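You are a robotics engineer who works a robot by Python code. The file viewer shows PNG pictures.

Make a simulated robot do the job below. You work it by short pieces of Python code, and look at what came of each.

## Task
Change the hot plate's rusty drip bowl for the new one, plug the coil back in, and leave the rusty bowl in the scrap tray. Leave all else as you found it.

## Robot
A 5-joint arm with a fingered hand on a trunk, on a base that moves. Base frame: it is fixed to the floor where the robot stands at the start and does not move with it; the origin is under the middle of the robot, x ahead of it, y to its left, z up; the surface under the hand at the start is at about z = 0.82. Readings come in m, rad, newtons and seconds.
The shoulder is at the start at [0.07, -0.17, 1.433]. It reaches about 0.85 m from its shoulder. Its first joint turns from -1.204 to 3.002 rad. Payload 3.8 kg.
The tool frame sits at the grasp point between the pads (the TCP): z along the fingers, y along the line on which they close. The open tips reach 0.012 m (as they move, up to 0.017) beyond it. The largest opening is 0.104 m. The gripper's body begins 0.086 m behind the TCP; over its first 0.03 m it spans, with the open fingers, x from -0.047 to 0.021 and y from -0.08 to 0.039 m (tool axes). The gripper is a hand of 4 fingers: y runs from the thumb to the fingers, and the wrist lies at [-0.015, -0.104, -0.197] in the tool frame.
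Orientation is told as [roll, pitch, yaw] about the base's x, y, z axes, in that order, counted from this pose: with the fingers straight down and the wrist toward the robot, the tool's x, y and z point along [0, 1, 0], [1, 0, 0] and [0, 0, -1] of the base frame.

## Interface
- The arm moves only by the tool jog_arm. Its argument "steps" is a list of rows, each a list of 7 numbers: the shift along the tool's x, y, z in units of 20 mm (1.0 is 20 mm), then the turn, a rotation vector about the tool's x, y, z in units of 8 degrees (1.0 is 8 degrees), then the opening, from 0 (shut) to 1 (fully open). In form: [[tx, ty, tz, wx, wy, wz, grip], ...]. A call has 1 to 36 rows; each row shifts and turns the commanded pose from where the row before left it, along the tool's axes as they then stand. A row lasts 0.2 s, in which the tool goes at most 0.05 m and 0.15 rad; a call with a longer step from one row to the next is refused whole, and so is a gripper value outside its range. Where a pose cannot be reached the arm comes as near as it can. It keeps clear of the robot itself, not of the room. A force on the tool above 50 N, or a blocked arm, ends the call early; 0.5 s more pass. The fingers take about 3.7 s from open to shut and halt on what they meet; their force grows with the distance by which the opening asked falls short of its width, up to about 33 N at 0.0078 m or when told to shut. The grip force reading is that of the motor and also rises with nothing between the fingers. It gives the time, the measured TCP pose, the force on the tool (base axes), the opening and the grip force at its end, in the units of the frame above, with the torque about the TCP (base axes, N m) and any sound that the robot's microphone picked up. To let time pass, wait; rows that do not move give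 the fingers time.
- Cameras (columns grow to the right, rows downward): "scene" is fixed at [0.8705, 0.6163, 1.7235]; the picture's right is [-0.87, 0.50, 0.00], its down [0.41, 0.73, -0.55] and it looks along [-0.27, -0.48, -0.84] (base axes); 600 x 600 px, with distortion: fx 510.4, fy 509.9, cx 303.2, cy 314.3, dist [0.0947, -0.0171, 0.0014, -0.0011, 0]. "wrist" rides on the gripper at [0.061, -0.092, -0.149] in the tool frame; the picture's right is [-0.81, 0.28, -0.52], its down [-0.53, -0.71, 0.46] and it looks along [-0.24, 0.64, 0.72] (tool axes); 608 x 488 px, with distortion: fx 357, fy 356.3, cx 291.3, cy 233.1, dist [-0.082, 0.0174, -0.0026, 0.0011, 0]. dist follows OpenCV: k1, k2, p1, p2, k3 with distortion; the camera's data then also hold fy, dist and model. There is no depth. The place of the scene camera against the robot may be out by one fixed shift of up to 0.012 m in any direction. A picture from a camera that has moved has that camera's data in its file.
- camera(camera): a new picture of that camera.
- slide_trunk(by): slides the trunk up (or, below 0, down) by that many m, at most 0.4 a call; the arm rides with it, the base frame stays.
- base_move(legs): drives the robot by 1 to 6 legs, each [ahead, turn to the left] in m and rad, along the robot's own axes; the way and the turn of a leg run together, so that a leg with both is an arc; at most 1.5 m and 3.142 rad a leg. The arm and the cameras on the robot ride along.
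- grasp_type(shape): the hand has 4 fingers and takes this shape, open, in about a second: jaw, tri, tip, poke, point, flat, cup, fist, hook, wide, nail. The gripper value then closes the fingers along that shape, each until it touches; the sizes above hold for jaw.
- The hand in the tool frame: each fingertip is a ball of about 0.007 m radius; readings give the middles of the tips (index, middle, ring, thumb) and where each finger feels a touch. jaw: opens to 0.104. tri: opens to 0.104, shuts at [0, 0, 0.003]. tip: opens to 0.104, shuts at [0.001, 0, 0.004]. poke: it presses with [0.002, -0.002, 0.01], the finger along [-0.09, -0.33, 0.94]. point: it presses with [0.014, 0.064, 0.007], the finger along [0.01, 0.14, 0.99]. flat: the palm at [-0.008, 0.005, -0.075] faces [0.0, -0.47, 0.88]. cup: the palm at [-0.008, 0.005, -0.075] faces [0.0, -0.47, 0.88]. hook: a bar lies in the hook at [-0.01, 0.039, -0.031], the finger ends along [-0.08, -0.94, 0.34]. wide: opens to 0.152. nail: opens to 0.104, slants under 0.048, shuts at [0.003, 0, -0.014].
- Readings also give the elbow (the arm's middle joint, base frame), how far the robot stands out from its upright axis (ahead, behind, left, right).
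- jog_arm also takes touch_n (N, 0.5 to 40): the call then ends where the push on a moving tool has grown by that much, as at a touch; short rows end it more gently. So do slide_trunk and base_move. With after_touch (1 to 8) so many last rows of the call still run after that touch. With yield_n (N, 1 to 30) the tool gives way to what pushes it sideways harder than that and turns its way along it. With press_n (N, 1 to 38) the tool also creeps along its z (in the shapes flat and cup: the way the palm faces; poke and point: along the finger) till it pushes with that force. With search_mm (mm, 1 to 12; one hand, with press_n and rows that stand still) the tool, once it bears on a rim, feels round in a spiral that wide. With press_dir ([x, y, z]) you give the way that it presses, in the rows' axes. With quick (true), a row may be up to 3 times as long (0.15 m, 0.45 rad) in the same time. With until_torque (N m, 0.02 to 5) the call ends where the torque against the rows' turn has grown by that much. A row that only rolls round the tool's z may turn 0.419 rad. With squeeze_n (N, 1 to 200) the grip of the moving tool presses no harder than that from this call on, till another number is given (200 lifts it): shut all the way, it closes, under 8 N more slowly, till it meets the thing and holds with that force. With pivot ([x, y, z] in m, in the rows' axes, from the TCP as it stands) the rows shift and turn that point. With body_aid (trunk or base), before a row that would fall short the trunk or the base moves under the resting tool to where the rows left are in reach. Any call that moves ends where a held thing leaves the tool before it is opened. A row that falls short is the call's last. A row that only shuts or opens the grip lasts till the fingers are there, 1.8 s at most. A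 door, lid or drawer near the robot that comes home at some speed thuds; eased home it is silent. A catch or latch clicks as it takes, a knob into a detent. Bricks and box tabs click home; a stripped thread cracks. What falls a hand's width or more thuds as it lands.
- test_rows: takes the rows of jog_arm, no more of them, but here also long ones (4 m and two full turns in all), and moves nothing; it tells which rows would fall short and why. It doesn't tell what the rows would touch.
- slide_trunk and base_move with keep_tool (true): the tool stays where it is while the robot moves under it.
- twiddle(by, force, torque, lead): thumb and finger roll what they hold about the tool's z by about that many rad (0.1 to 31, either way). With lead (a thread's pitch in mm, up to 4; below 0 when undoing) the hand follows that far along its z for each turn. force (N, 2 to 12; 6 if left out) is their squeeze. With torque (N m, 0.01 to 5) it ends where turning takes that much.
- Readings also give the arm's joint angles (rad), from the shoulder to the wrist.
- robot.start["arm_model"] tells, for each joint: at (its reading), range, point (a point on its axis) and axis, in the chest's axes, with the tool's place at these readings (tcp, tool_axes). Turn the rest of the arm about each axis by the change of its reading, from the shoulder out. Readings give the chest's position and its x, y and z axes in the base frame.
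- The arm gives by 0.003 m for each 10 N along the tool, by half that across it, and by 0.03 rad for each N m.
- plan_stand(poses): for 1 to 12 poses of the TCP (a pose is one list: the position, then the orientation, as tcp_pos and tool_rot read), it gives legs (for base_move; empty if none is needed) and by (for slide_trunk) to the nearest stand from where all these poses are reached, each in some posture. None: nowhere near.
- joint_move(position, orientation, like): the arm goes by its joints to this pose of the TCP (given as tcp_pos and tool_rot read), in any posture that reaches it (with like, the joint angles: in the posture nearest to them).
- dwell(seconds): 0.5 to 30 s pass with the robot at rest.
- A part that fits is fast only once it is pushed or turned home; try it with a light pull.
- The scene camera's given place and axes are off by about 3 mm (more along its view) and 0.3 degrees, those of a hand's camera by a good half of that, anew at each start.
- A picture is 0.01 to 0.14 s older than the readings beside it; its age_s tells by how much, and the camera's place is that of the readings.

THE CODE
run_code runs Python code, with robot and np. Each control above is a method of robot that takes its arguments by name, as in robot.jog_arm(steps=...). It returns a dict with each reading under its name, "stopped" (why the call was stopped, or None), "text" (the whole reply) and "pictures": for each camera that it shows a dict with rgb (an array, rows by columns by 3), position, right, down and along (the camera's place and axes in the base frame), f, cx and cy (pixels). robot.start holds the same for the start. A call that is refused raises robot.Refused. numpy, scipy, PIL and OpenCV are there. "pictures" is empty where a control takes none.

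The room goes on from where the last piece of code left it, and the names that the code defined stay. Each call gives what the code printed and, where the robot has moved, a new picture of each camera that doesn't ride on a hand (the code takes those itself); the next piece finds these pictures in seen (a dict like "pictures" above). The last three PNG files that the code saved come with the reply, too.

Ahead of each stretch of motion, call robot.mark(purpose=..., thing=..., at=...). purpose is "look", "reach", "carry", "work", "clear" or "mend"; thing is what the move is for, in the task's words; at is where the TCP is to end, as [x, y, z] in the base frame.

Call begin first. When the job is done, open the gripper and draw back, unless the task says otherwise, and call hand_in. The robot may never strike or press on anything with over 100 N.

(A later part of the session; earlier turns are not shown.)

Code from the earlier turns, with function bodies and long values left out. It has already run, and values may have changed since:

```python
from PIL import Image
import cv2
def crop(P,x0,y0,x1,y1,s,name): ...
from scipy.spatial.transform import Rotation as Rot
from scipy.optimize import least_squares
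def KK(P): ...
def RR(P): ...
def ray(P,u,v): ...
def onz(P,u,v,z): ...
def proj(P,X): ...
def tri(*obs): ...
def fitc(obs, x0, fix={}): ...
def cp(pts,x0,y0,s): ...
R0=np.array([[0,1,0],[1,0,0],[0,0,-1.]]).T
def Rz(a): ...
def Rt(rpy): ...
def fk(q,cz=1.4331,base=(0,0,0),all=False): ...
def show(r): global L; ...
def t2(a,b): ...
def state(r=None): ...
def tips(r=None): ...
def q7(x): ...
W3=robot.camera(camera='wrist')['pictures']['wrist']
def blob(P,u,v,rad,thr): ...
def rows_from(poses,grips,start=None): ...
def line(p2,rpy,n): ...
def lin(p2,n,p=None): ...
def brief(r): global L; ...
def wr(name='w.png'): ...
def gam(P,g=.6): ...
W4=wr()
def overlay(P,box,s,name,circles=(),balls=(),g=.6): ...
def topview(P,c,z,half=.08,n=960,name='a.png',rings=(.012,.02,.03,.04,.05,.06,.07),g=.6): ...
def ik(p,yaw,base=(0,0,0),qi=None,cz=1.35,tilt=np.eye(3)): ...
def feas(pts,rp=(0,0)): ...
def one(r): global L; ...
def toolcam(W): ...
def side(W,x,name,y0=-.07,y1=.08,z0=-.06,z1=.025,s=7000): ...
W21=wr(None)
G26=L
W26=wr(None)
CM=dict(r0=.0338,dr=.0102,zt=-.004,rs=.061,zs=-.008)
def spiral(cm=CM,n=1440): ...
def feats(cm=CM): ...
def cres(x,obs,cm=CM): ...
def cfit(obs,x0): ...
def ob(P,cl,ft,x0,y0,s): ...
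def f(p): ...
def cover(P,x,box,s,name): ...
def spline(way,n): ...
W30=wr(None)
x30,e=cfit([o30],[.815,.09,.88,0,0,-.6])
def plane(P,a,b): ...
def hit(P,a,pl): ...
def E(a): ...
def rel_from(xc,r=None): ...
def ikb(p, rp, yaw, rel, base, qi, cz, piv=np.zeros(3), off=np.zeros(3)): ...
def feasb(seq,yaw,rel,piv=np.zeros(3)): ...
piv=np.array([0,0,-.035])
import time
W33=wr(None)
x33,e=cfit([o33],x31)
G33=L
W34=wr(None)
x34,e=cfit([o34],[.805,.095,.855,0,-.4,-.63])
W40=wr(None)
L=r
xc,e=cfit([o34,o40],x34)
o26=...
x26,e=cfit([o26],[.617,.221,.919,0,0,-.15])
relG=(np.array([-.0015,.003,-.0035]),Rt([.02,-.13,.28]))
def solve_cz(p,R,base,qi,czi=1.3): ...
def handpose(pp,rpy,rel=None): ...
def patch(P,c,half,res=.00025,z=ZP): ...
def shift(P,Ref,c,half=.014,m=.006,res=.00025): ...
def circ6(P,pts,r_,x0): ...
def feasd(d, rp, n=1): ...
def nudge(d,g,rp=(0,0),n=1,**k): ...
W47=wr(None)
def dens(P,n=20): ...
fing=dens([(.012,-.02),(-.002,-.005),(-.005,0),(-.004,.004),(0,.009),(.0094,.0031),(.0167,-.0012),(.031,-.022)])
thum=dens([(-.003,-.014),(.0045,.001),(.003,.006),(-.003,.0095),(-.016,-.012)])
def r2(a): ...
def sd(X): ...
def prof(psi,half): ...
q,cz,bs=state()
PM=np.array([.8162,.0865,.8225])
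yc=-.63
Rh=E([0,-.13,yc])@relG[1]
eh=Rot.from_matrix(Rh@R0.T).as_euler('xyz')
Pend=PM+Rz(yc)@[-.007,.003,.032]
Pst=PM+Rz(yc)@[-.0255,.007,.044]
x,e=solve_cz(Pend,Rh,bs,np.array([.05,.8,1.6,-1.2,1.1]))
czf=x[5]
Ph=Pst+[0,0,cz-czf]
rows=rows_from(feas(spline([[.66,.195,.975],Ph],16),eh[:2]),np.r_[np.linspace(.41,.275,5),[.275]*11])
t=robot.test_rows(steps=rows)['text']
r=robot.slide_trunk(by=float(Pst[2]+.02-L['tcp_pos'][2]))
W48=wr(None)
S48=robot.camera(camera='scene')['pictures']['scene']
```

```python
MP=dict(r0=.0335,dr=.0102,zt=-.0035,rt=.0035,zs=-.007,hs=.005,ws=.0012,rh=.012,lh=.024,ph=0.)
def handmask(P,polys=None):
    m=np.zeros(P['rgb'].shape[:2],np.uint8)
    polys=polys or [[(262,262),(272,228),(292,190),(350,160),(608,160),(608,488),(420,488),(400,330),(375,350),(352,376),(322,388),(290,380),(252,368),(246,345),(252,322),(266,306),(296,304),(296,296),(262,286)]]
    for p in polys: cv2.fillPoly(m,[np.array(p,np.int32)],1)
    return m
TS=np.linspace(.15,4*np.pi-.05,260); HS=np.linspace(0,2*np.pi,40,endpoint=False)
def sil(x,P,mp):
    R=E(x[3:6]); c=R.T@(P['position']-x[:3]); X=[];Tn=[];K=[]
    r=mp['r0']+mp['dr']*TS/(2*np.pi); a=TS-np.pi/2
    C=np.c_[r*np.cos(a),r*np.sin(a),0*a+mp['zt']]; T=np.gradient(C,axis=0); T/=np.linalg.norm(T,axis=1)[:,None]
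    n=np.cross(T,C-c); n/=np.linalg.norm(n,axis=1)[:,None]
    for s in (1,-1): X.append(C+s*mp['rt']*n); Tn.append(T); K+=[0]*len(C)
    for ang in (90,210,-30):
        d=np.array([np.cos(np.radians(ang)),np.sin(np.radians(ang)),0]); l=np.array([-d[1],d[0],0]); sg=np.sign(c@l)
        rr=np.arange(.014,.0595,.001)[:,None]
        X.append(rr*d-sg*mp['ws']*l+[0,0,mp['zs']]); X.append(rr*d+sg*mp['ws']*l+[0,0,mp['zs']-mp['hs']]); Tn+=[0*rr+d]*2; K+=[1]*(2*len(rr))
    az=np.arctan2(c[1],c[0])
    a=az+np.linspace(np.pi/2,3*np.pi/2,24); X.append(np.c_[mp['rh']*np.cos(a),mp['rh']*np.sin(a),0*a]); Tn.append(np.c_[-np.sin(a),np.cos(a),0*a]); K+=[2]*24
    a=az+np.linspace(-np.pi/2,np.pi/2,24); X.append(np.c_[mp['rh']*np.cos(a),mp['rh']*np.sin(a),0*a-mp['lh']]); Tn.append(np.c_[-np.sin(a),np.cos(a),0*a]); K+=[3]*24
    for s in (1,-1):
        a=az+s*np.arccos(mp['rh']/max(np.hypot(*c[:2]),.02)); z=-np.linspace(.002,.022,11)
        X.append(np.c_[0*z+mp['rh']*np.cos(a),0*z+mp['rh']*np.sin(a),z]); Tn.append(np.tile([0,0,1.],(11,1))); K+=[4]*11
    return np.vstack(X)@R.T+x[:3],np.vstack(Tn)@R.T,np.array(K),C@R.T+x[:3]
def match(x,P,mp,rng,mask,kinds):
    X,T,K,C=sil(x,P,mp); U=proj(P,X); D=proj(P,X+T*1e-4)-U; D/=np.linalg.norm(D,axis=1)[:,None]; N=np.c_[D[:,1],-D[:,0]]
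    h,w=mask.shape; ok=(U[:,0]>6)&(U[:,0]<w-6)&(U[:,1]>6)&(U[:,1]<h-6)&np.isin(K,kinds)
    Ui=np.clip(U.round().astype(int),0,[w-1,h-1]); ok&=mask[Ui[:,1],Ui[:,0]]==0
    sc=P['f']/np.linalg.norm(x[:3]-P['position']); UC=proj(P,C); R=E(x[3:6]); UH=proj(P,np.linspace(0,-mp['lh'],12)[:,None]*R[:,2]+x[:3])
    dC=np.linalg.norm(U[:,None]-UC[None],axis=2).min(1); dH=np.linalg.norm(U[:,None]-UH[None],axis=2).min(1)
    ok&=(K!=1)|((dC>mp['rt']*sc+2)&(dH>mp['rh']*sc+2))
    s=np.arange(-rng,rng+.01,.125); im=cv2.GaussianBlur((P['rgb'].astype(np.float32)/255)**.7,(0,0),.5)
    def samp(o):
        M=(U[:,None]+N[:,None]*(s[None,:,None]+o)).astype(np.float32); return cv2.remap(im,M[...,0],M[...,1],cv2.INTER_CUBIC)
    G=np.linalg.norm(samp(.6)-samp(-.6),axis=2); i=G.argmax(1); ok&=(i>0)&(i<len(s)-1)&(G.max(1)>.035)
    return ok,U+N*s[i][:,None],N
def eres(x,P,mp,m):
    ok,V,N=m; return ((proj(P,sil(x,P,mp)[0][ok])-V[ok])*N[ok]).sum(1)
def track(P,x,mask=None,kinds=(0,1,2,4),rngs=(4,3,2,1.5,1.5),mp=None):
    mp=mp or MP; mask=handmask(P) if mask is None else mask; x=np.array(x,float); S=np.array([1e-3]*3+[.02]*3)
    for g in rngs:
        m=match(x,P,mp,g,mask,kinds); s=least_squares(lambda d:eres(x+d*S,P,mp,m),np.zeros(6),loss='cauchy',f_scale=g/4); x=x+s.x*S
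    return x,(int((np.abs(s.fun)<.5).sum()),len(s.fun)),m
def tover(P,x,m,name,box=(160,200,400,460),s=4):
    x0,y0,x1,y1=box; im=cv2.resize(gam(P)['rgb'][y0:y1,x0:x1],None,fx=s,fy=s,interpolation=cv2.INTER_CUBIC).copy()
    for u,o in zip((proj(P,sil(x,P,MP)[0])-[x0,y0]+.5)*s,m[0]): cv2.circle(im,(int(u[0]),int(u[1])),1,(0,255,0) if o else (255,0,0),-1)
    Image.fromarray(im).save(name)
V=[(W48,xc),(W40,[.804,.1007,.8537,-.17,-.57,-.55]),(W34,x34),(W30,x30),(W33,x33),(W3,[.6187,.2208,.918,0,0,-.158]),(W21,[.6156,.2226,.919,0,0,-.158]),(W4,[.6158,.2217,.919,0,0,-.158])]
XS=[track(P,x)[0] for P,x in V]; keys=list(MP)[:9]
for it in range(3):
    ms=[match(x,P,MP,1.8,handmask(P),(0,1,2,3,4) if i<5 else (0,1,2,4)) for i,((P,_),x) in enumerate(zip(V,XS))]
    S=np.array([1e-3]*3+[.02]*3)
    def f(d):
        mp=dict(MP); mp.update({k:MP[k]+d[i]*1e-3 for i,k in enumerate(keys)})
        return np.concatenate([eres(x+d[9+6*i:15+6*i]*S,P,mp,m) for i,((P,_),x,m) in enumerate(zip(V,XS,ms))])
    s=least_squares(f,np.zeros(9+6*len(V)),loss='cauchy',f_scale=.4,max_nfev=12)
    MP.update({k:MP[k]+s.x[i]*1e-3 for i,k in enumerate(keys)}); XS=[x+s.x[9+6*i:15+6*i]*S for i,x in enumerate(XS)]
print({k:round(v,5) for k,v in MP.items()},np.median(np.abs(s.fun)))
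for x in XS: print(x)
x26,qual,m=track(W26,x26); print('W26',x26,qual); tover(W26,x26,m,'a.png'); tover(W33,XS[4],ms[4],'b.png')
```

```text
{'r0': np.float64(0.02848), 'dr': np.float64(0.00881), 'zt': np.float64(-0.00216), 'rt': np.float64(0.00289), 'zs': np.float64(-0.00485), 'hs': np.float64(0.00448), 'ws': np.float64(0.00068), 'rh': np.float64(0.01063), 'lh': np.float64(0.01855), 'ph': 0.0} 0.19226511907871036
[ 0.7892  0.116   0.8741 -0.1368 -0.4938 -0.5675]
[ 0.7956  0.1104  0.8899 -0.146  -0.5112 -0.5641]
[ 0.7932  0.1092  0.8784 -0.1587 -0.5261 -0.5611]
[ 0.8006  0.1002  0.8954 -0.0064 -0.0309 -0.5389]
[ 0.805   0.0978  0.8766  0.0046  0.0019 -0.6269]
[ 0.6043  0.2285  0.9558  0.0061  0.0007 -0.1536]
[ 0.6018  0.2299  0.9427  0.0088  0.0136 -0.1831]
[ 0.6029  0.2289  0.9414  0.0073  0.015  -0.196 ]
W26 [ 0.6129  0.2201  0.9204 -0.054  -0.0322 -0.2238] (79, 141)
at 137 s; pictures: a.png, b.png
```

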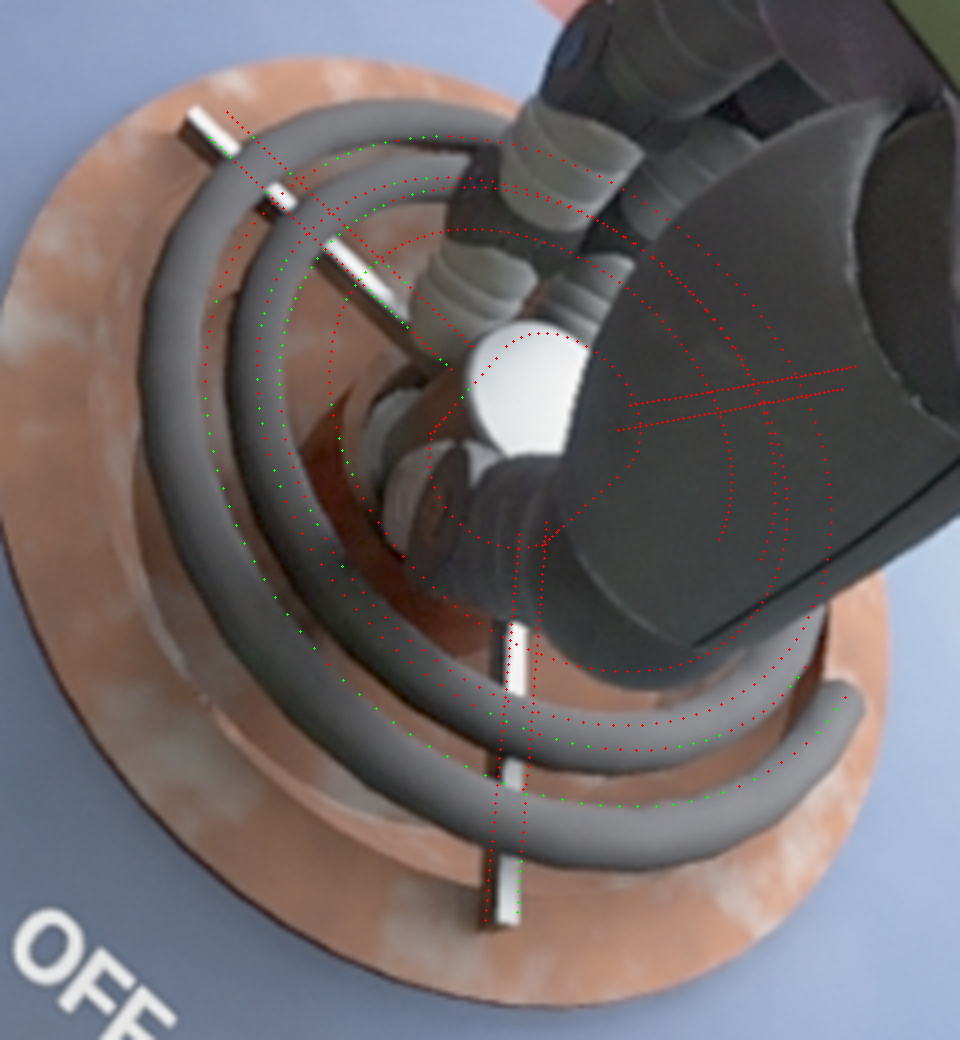

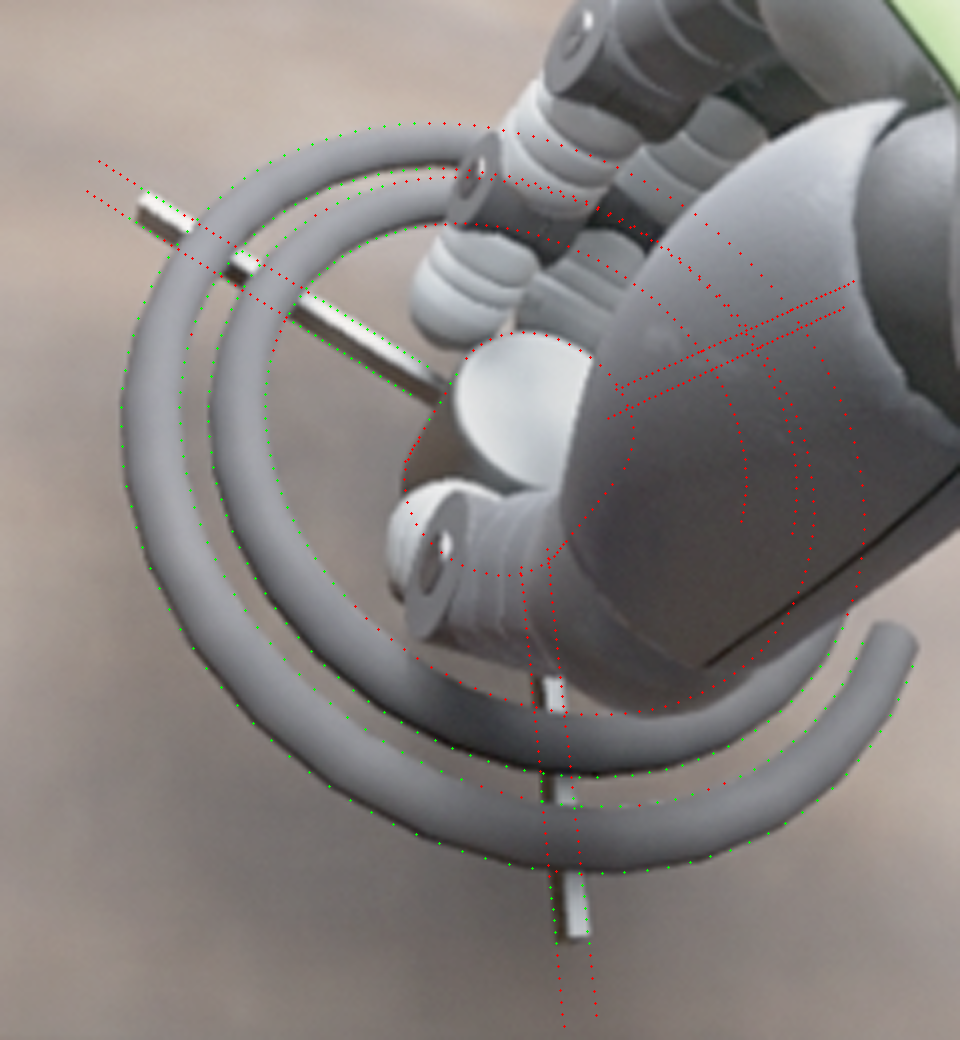

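```python
k=.0437/(MP['r0']+MP['dr'])
for n in keys: MP[n]*=k
XS=[np.r_[P['position']+(x[:3]-P['position'])*k,x[3:]] for (P,_),x in zip(V,XS)]
XS[6][5]=XS[7][5]=-.158
keys=list(MP)[1:9]
for it in range(3):
    ms=[match(x,P,MP,1.5,handmask(P),(0,1,2,3,4) if i<5 else (0,1,2,4)) for i,((P,_),x) in enumerate(zip(V,XS))]
    def f(d):
        mp=dict(MP); mp.update({k:MP[k]+d[i]*1e-3 for i,k in enumerate(keys)}); mp['r0']=.0437-mp['dr']
        return np.concatenate([eres(x+d[8+6*i:14+6*i]*S,P,mp,m) for i,((P,_),x,m) in enumerate(zip(V,XS,ms))])
    s=least_squares(f,np.zeros(8+6*len(V)),loss='cauchy',f_scale=.4,max_nfev=10)
    MP.update({k:MP[k]+s.x[i]*1e-3 for i,k in enumerate(keys)}); MP['r0']=.0437-MP['dr']; XS=[x+s.x[8+6*i:14+6*i]*S for i,x in enumerate(XS)]
print({k:round(float(v),5) for k,v in MP.items()},np.median(np.abs(s.fun)))
for x in XS: print(x)
CM.update(r0=MP['r0'],dr=MP['dr'],zt=MP['zt'],zs=MP['zs'])
x26=cfit([o26],[.617,.221,.919,0,0,-.15])[0]
x26,qual,m=track(W26,x26); print('W26',x26,qual); tover(W26,x26,m,'a.png'); tover(W21,XS[6],ms[6],'b.png',(140,210,380,460))
def report(x,r=None):
    r=r or L; rl=rel_from(x,r); Rc=E(x[3:])
    print('coil',x,'\n rel',rl[0],Rot.from_matrix(rl[1]@R0.T).as_euler('xyz'),'\n tips in coil',(np.array(r['fingertips'])[[0,1,3]]@rl[1].T+rl[0]).tolist().__repr__()[:0],(np.array(r['fingertips'])[[0,1,3]]@rl[1].T+rl[0]).round(4).tolist(),'\n pins',x[:3]+Rc@[0,.0068,-.035],x[:3]+Rc@[0,-.0068,-.035])
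report(x26,G26); report(XS[4],G33); report(XS[0])
```

```text
{'r0': 0.03337, 'dr': 0.01033, 'zt': -0.00251, 'rt': 0.00338, 'zs': -0.00551, 'hs': 0.0054, 'ws': 0.00082, 'rh': 0.01252, 'lh': 0.02187, 'ph': 0.0} 0.1416719409624623
[ 0.8044  0.1     0.8511 -0.1403 -0.4959 -0.5665]
[ 0.805   0.0996  0.8514 -0.1471 -0.5083 -0.5644]
[ 0.8044  0.1002  0.8511 -0.1544 -0.5245 -0.5618]
[ 0.8161  0.0897  0.8753 -0.0069 -0.0321 -0.5381]
[ 0.818   0.0868  0.8549  0.005   0.0026 -0.6264]
[ 0.6186  0.221   0.9188  0.0073  0.0021 -0.152 ]
[ 0.6163  0.222   0.9168  0.0074  0.0122 -0.1453]
[ 0.6167  0.221   0.9161  0.0061  0.0127 -0.1576]
W26 [ 0.6157  0.2208  0.9155  0.0029  0.0081 -0.1714] (297, 336)
coil [ 0.6157  0.2208  0.9155  0.0029  0.0081 -0.1714] 
 rel [-0.0027  0.0036 -0.0021] [ 0.0486 -0.1748  0.3333] 
 tips in coil  [[0.0064, 0.0162, -0.0026], [0.0187, 0.0005, -0.003], [-0.0152, 0.0014, -0.0061]] 
 pins [0.6166 0.2277 0.8805] [0.6143 0.2143 0.8804]
coil [ 0.818   0.0868  0.8549  0.005   0.0026 -0.6264] 
 rel [-0.0031  0.0038  0.0009] [ 0.2346 -0.1197  0.1761] 
 tips in coil  [[0.01, 0.0159, 0.0019], [0.02, 0.0018, -0.0021], [-0.0213, 0.0002, -0.0033]] 
 pins [0.822  0.0926 0.82  ] [0.814  0.0815 0.8199]
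coil [ 0.8044  0.1     0.8511 -0.1403 -0.4959 -0.5665] 
 rel [ 0.0095 -0.0019  0.0365] [0.2363 0.1957 0.2657] 
 tips in coil  [[0.0265, 0.0126, 0.0314], [0.0317, -0.0042, 0.0261], [-0.0128, -0.0072, 0.0375]] 
 pins [0.8197 0.0925 0.8197] [0.8117 0.0816 0.8214]
at 137 s; pictures: a.png, b.png
```

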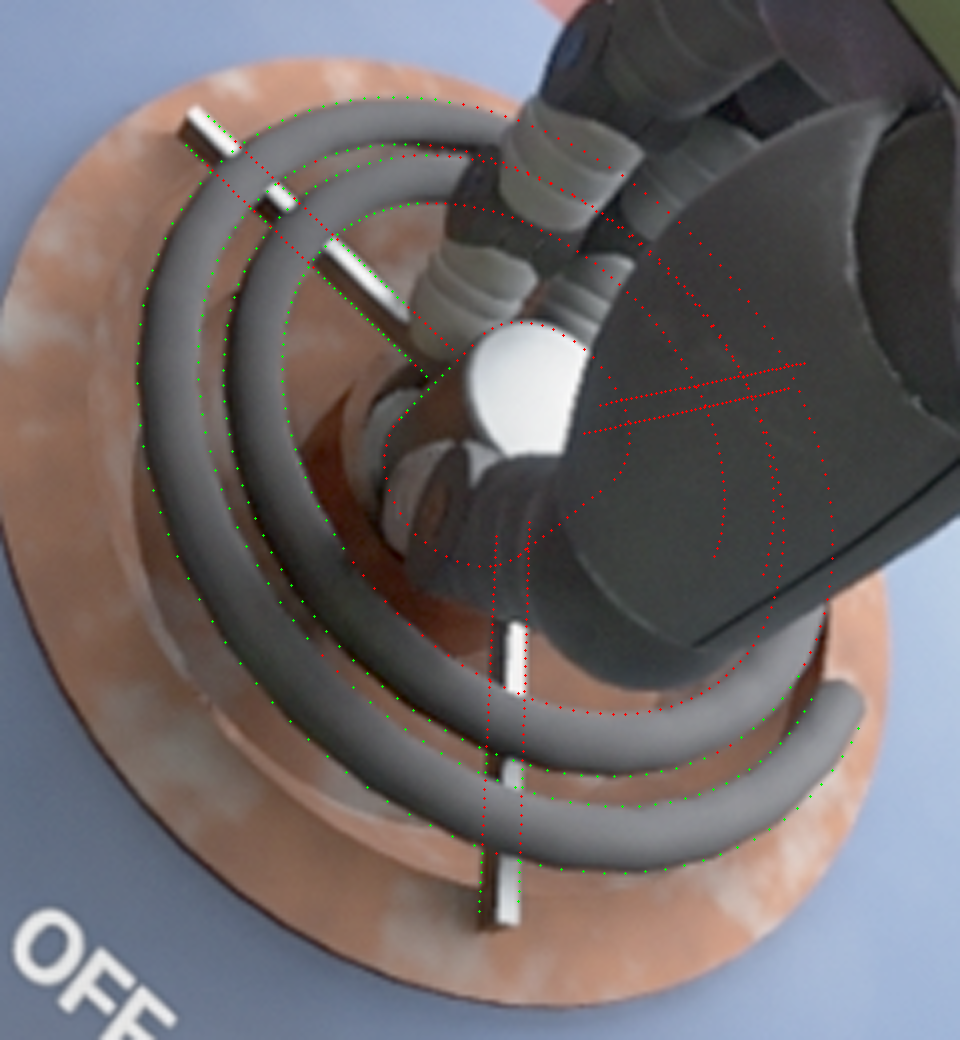

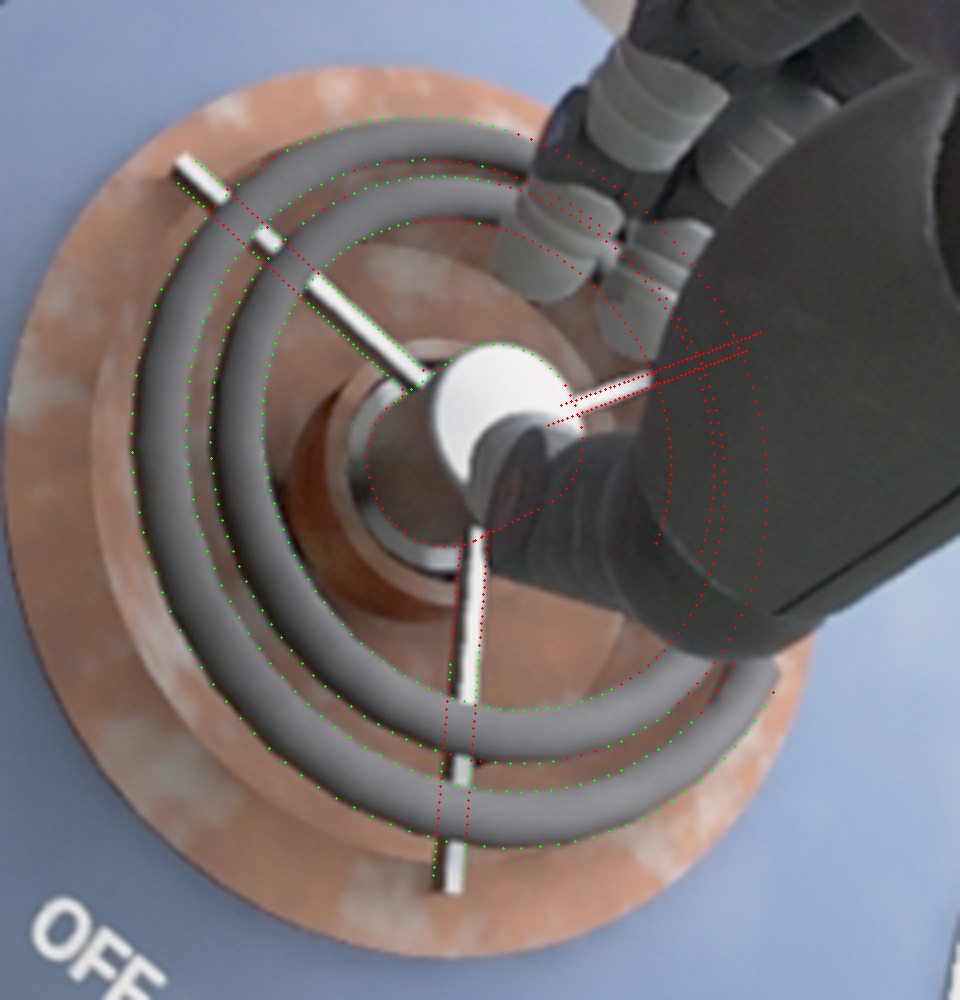

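```python
robot.mark(purpose='reach',thing='coil',at=[.8123,.093,.853])
r=robot.slide_trunk(by=-.0245,touch_n=4); one(r)
if not r['stopped']:
    nudge(Rz(yc)@[.009,-.003,-.004],.275,n=5,touch_n=5)
time.sleep(.3)
W49=wr(None); overlay(W49,(100,170,400,488),3,'b.png',[],tips()[[0,1,3]])
S49=robot.camera(camera='scene')['pictures']['scene']; crop(gam(S49,.9),150,305,245,395,11,'c.png')
```

```text
[0.7983, 0.1054, 0.8636] [-0.02, -0.252, -0.329] F [-0.7, -0.1, 0.3] T [0.02, 0.01, -0.03] w 0.0275 0.0 None None
    tips [[0.0091, 0.0208, 0.0033], [-0.0092, 0.0224, 0.0041], [-0.0245, -0.0066, -0.0551], [0.0, -0.0227, 0.0035]] 
    touch None
[0.8043, 0.0993, 0.8596] [-0.019, -0.256, -0.341] F [-0.7, -0.9, 1.7] T [-0.01, -0.06, -0.03] w 0.0274 0.1 None None
    tips [[0.0091, 0.0208, 0.0033], [-0.0093, 0.0219, 0.0056], [-0.0245, -0.0066, -0.0551], [0.0, -0.0227, 0.0035]] 
    touch [None, [-0.0103, 0.0382, 0.0019], None, None]
at 141 s; pictures: scene, b.png, c.png
```

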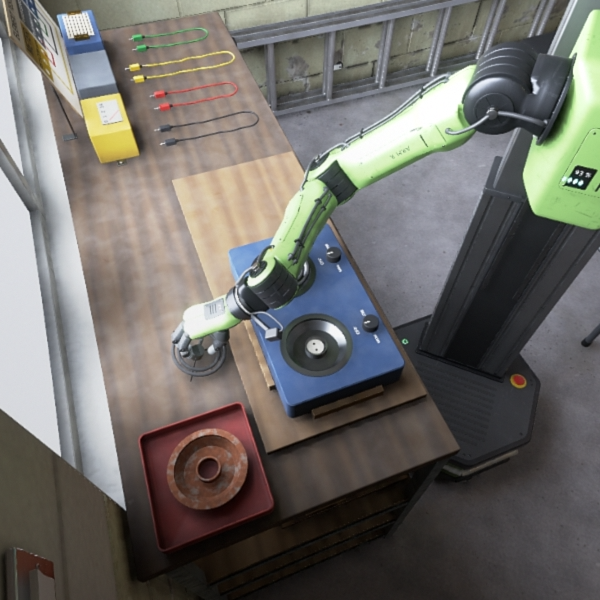

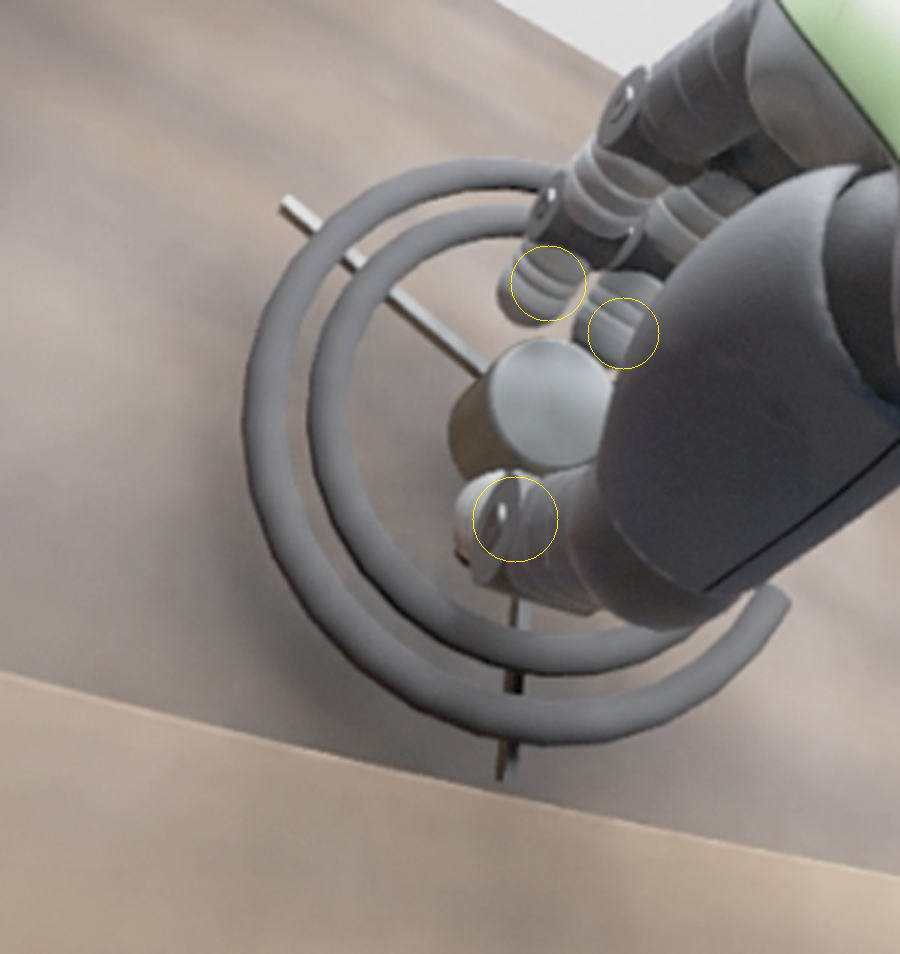

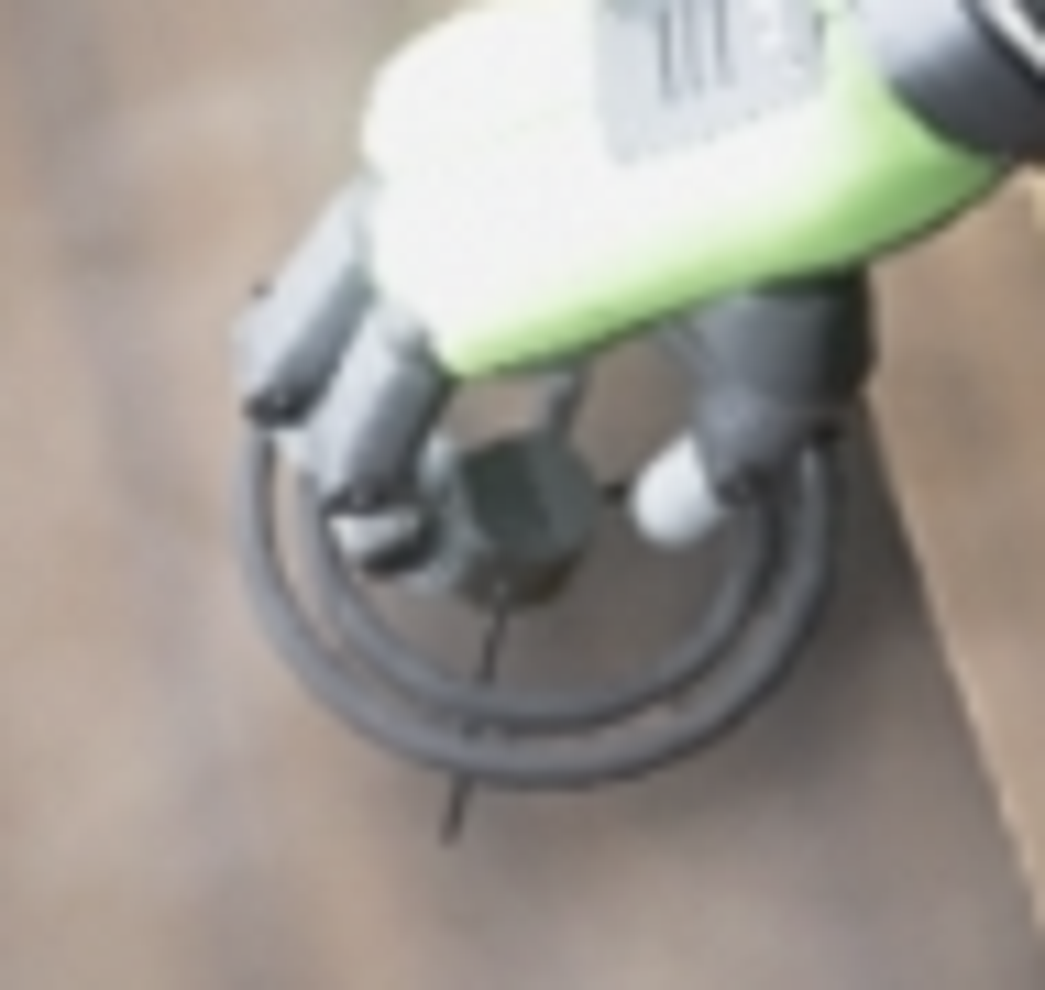

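```python
o49=ob(W49,[(490,172),(380,200),(300,285),(265,420),(300,560),(400,672),(550,720),(700,680),(490,221),(410,250),(350,325),(331,420),(360,530),(440,615),(560,655),(650,640)],{'L':(287,199),'N':(508,772),'end':(777,595)},100,170,3)
x49=cfit([o49],[.81,.093,.854,0,-.3,-.6])[0]; x49,qual,m=track(W49,x49); print(qual); report(x49); tover(W49,x49,m,'a.png')
```

```text
(307, 334)
coil [ 0.8075  0.0966  0.8526 -0.0494 -0.3581 -0.5953] 
 rel [-0.0014  0.      0.0081] [0.1177 0.079  0.2509] 
 tips in coil  [[0.0161, 0.0143, 0.0042], [0.0213, -0.003, -0.0003], [-0.0237, -0.0053, 0.0064]] 
 pins [0.8206 0.0939 0.8195] [0.8128 0.0827 0.8201]
at 141 s; pictures: a.png
```

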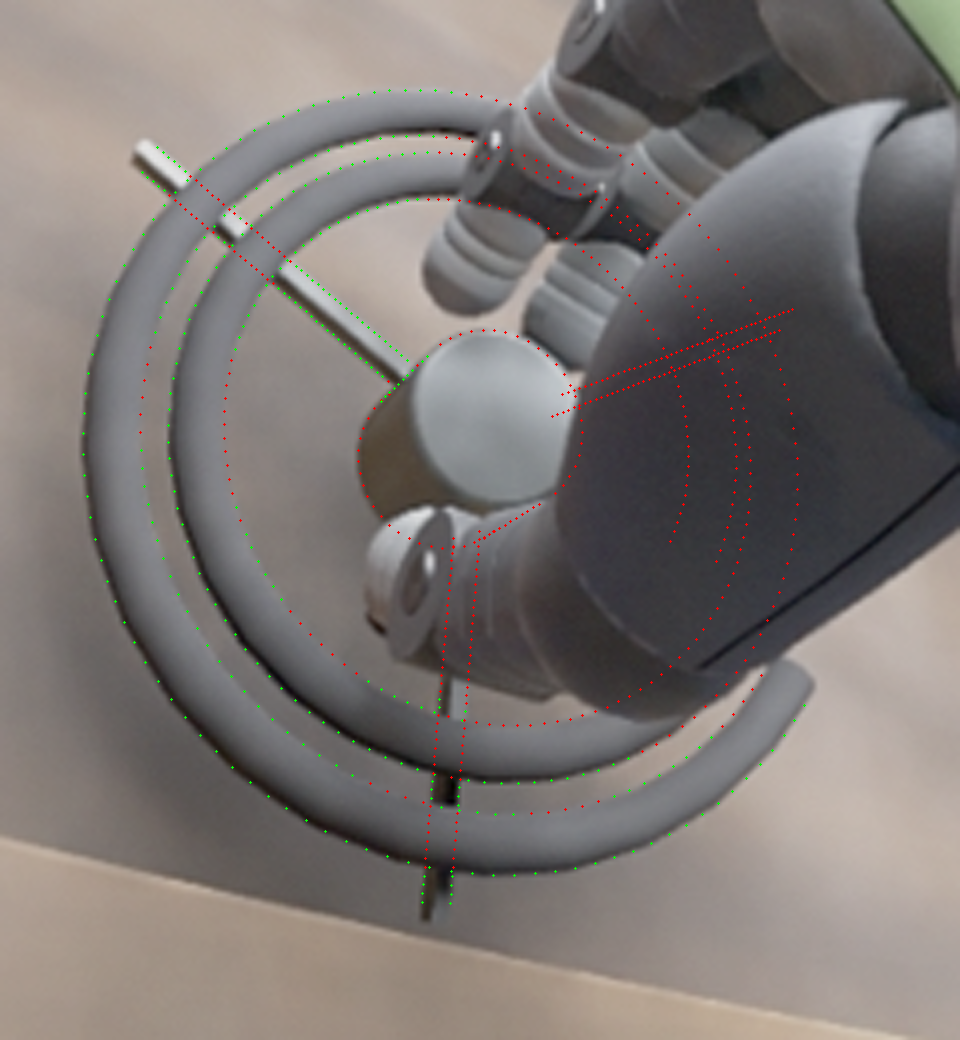

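```python
pm=x49[:3]+E(x49[3:])@piv
tg=pm+E([0,-.19,-.61])@[-.003,.003,.036]; d=tg-np.array(L['tcp_pos']); print(d,Rz(.61)@d)
nudge(d,.275,n=5,touch_n=5)
time.sleep(.3)
W50=wr(None)
def search(P,x0s,**k):
    best=None
    for x0 in x0s:
        x,ql,m=track(P,x0,rngs=(6,5,3,2,1.5),**k)
        if best is None or ql[0]>best[1][0]: best=(x,ql,m)
    return best
x50,qual,m=search(W50,[np.r_[pm-E([0,a,-.61])@piv,0,a,-.61] for a in (-.12,-.19,-.26)]); print(qual); report(x50); tover(W50,x50,m,'a.png')
S=robot.camera(camera='scene')['pictures']['scene']; crop(gam(S,.9),150,305,245,395,11,'c.png')
```

```text
[ 0.0061 -0.003  -0.005 ] [ 0.0067  0.0011 -0.005 ]
[0.8121, 0.0973, 0.8542] [-0.019, -0.255, -0.341] F [0.5, -0.9, 2.3] T [-0.04, -0.05, -0.02] w 0.0278 0.1 None None
    tips [[0.0091, 0.0208, 0.0033], [-0.009, 0.0221, 0.0041], [-0.0245, -0.0066, -0.0551], [0.0, -0.0227, 0.0035]] 
    touch [None, [-0.0078, 0.0156, 0.0041], None, None]
(260, 309)
coil [ 0.8122  0.091   0.8543 -0.0453 -0.1716 -0.6267] 
 rel [-0.0038  0.005   0.0008] [ 0.0731 -0.1024  0.2731] 
 tips in coil  [[0.0139, 0.0196, 0.0003], [0.0202, 0.0027, -0.0016], [-0.0252, -0.0008, -0.005]] 
 pins [0.8202 0.0917 0.8195] [0.8121 0.0807 0.8201]
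at 143 s; pictures: scene, a.png, c.png
```

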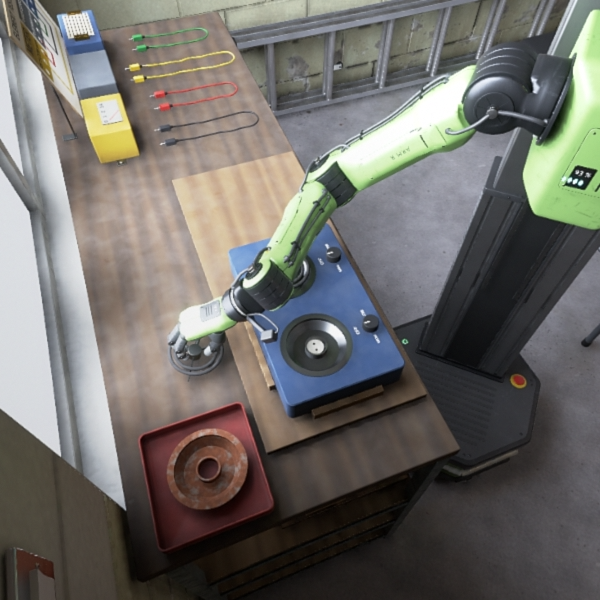

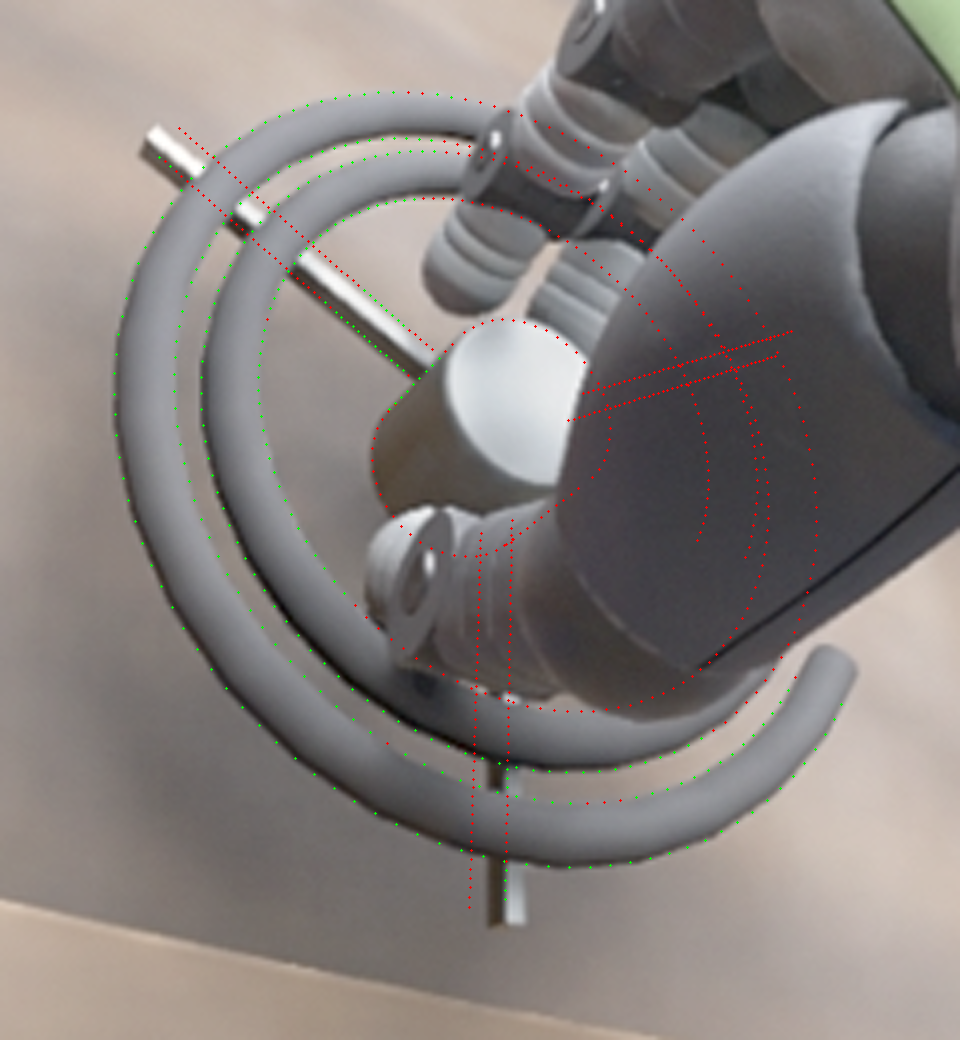

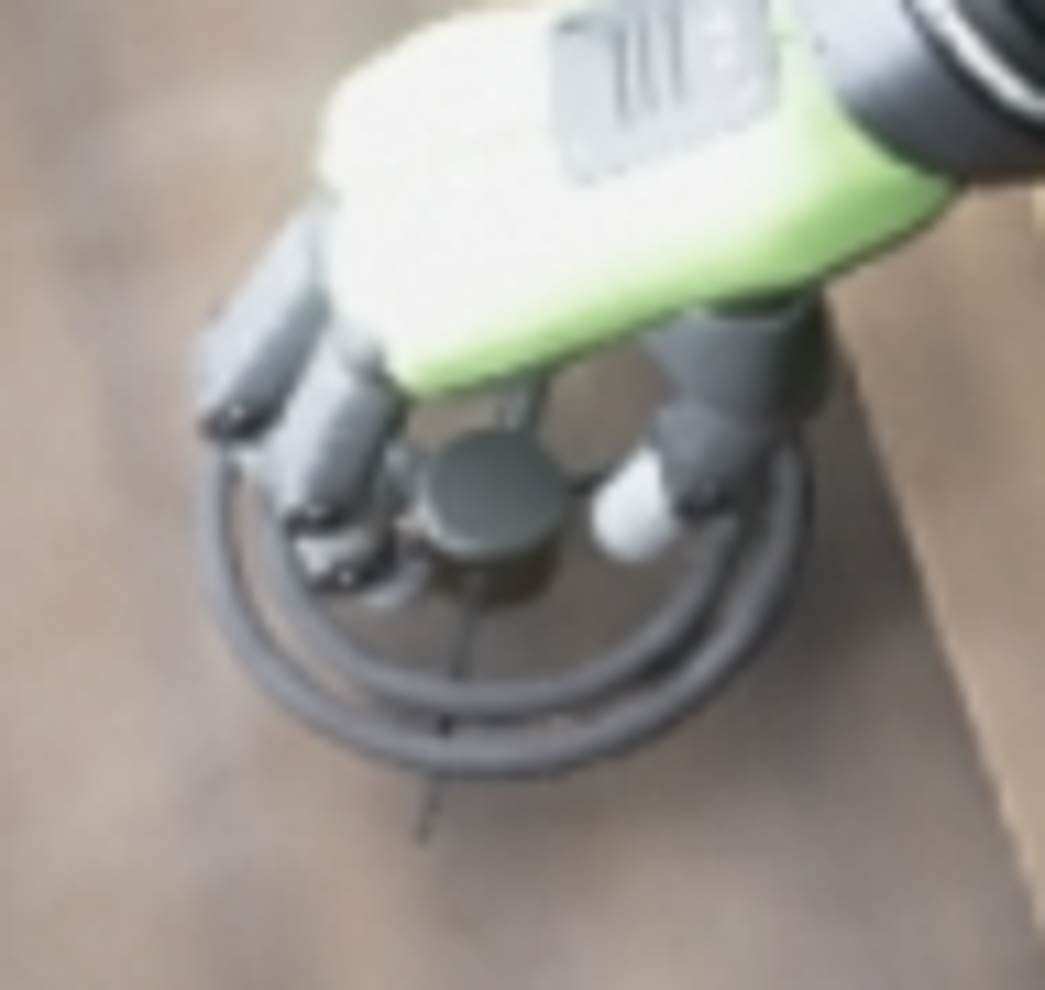

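```python
def refine(P,x,**k):
    best=None
    for dy in (0,-.04,.04,-.08,.08):
        x1=np.array(x); x1[3:]=Rot.from_matrix(E(x[3:])@Rz(dy)).as_euler('xyz')
        c=track(P,x1,rngs=(3,2,1.5,1.5),**k)
        if best is None or c[1][0]>best[1][0]: best=c
    return best
x50,qual,m=refine(W50,x50); print(qual); report(x50)
pm=x50[:3]+E(x50[3:])@piv
tg=pm+E([0,-.1,x50[5]])@[-.003,.003,.0332]; d=tg-np.array(L['tcp_pos']); print(d,Rz(.61)@d)
assert np.linalg.norm(d)<.008
nudge(d,.275,n=4,touch_n=5)
time.sleep(.3)
W51=wr(None)
x51,qual,m=search(W51,[np.r_[pm-E([0,a,x50[5]])@piv,0,a,x50[5]] for a in (-.05,-.1,-.15)]); x51,qual,m=refine(W51,x51); print(qual); report(x51); tover(W51,x51,m,'a.png')
S=robot.camera(camera='scene')['pictures']['scene']; crop(gam(S,.9),150,305,245,395,11,'c.png')
```

```text
(318, 337)
coil [ 0.8121  0.0911  0.8546 -0.0553 -0.178  -0.5866] 
 rel [-0.0035  0.0051  0.0005] [ 0.0782 -0.0951  0.2335] 
 tips in coil  [[0.0148, 0.019, -0.0001], [0.0204, 0.0019, -0.0022], [-0.0252, 0.0002, -0.0051]] 
 pins [0.82   0.0917 0.8198] [0.8124 0.0805 0.8206]
[ 0.0005 -0.0052 -0.0012] [ 0.0034 -0.004  -0.0012]
[0.8129, 0.0914, 0.8528] [-0.02, -0.255, -0.356] F [0.5, 0.7, 1.0] T [-0.02, 0.0, 0.0] w 0.0273 0.1 None None
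    tips [[0.0091, 0.0208, 0.0033], [-0.0078, 0.0213, 0.0041], [-0.0245, -0.0066, -0.0551], [0.0, -0.0227, 0.0035]] 
    touch [None, [-0.0087, 0.0373, 0.0013], None, None]
(315, 337)
coil [ 0.8123  0.09    0.8534  0.0054 -0.1221 -0.6   ] 
 rel [-0.0004  0.0015 -0.0005] [ 0.0044 -0.1352  0.2389] 
 tips in coil  [[0.0179, 0.0153, -0.0009], [0.0225, -0.0009, -0.0017], [-0.0218, -0.0037, -0.007]] 
 pins [0.8198 0.0933 0.8187] [0.8121 0.0821 0.8186]
at 144 s; pictures: scene, a.png, c.png
```

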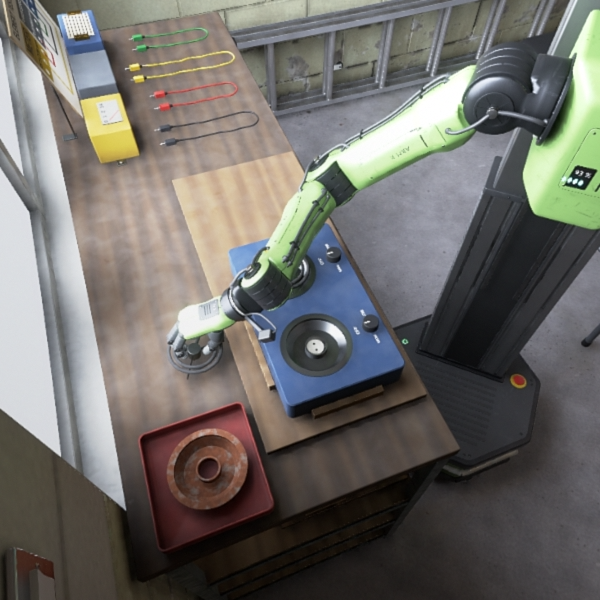

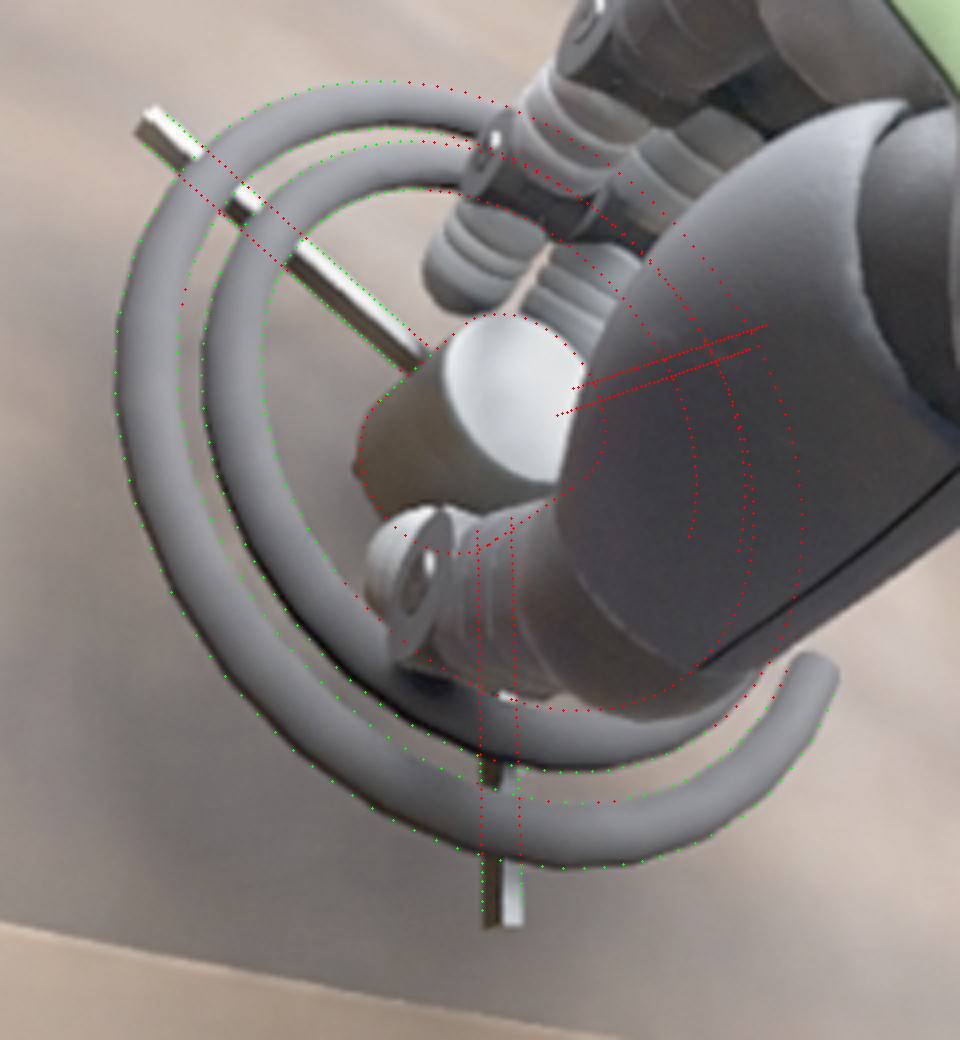

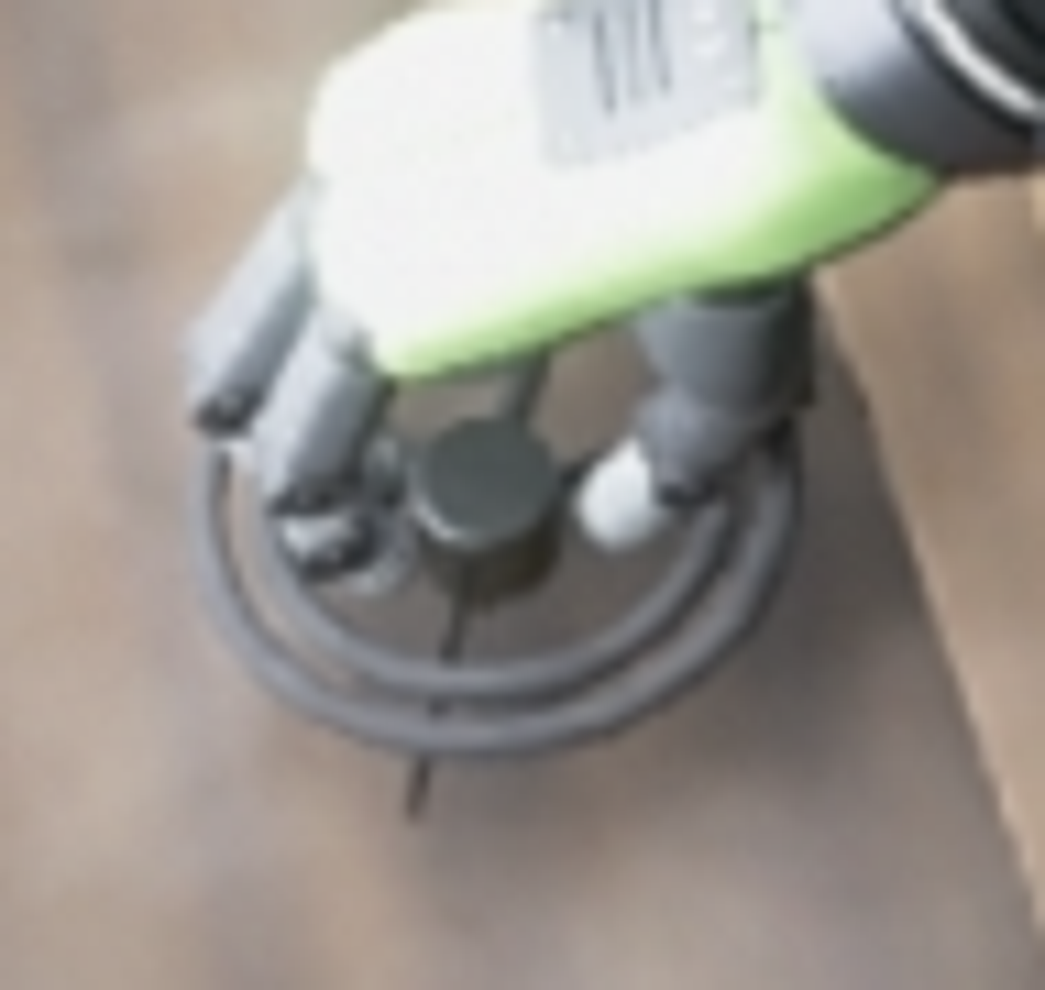

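```python
nudge(Rz(-.6)@[-.0003,.001,-.0027],.275,n=2,touch_n=5)
time.sleep(.3)
W52=wr(None)
x52,qual,m=search(W52,[np.r_[pm-E([0,a,x51[5]])@piv,0,a,x51[5]] for a in (-.05,-.1,-.15)]); x52,qual,m=refine(W52,x52); print(qual); report(x52); tover(W52,x52,m,'a.png')
S=robot.camera(camera='scene')['pictures']['scene']; crop(gam(S,.9),150,305,245,395,11,'c.png')
```

```text
[0.8123, 0.0918, 0.8526] [-0.014, -0.256, -0.35] F [1.1, -0.3, 4.0] T [-0.05, -0.05, -0.02] w 0.0274 0.2 None None
    tips [[0.0091, 0.0208, 0.0033], [-0.0089, 0.0214, 0.0036], [-0.0245, -0.0066, -0.0551], [0.0003, -0.0202, 0.0027]] 
    touch [None, [-0.0092, 0.0377, 0.001], None, [0.0021, -0.0343, -0.0066]]
(306, 329)
coil [ 0.8146  0.0895  0.8547  0.0039 -0.1196 -0.6194] 
 rel [-0.0034  0.0005 -0.0017] [ 0.0143 -0.1396  0.2636] 
 tips in coil  [[0.0145, 0.0148, -0.0019], [0.0199, -0.0024, -0.0024], [-0.0224, -0.0043, -0.0072]] 
 pins [0.822  0.0928 0.8199] [0.8141 0.0817 0.8199]
at 145 s; pictures: scene, a.png, c.png
```

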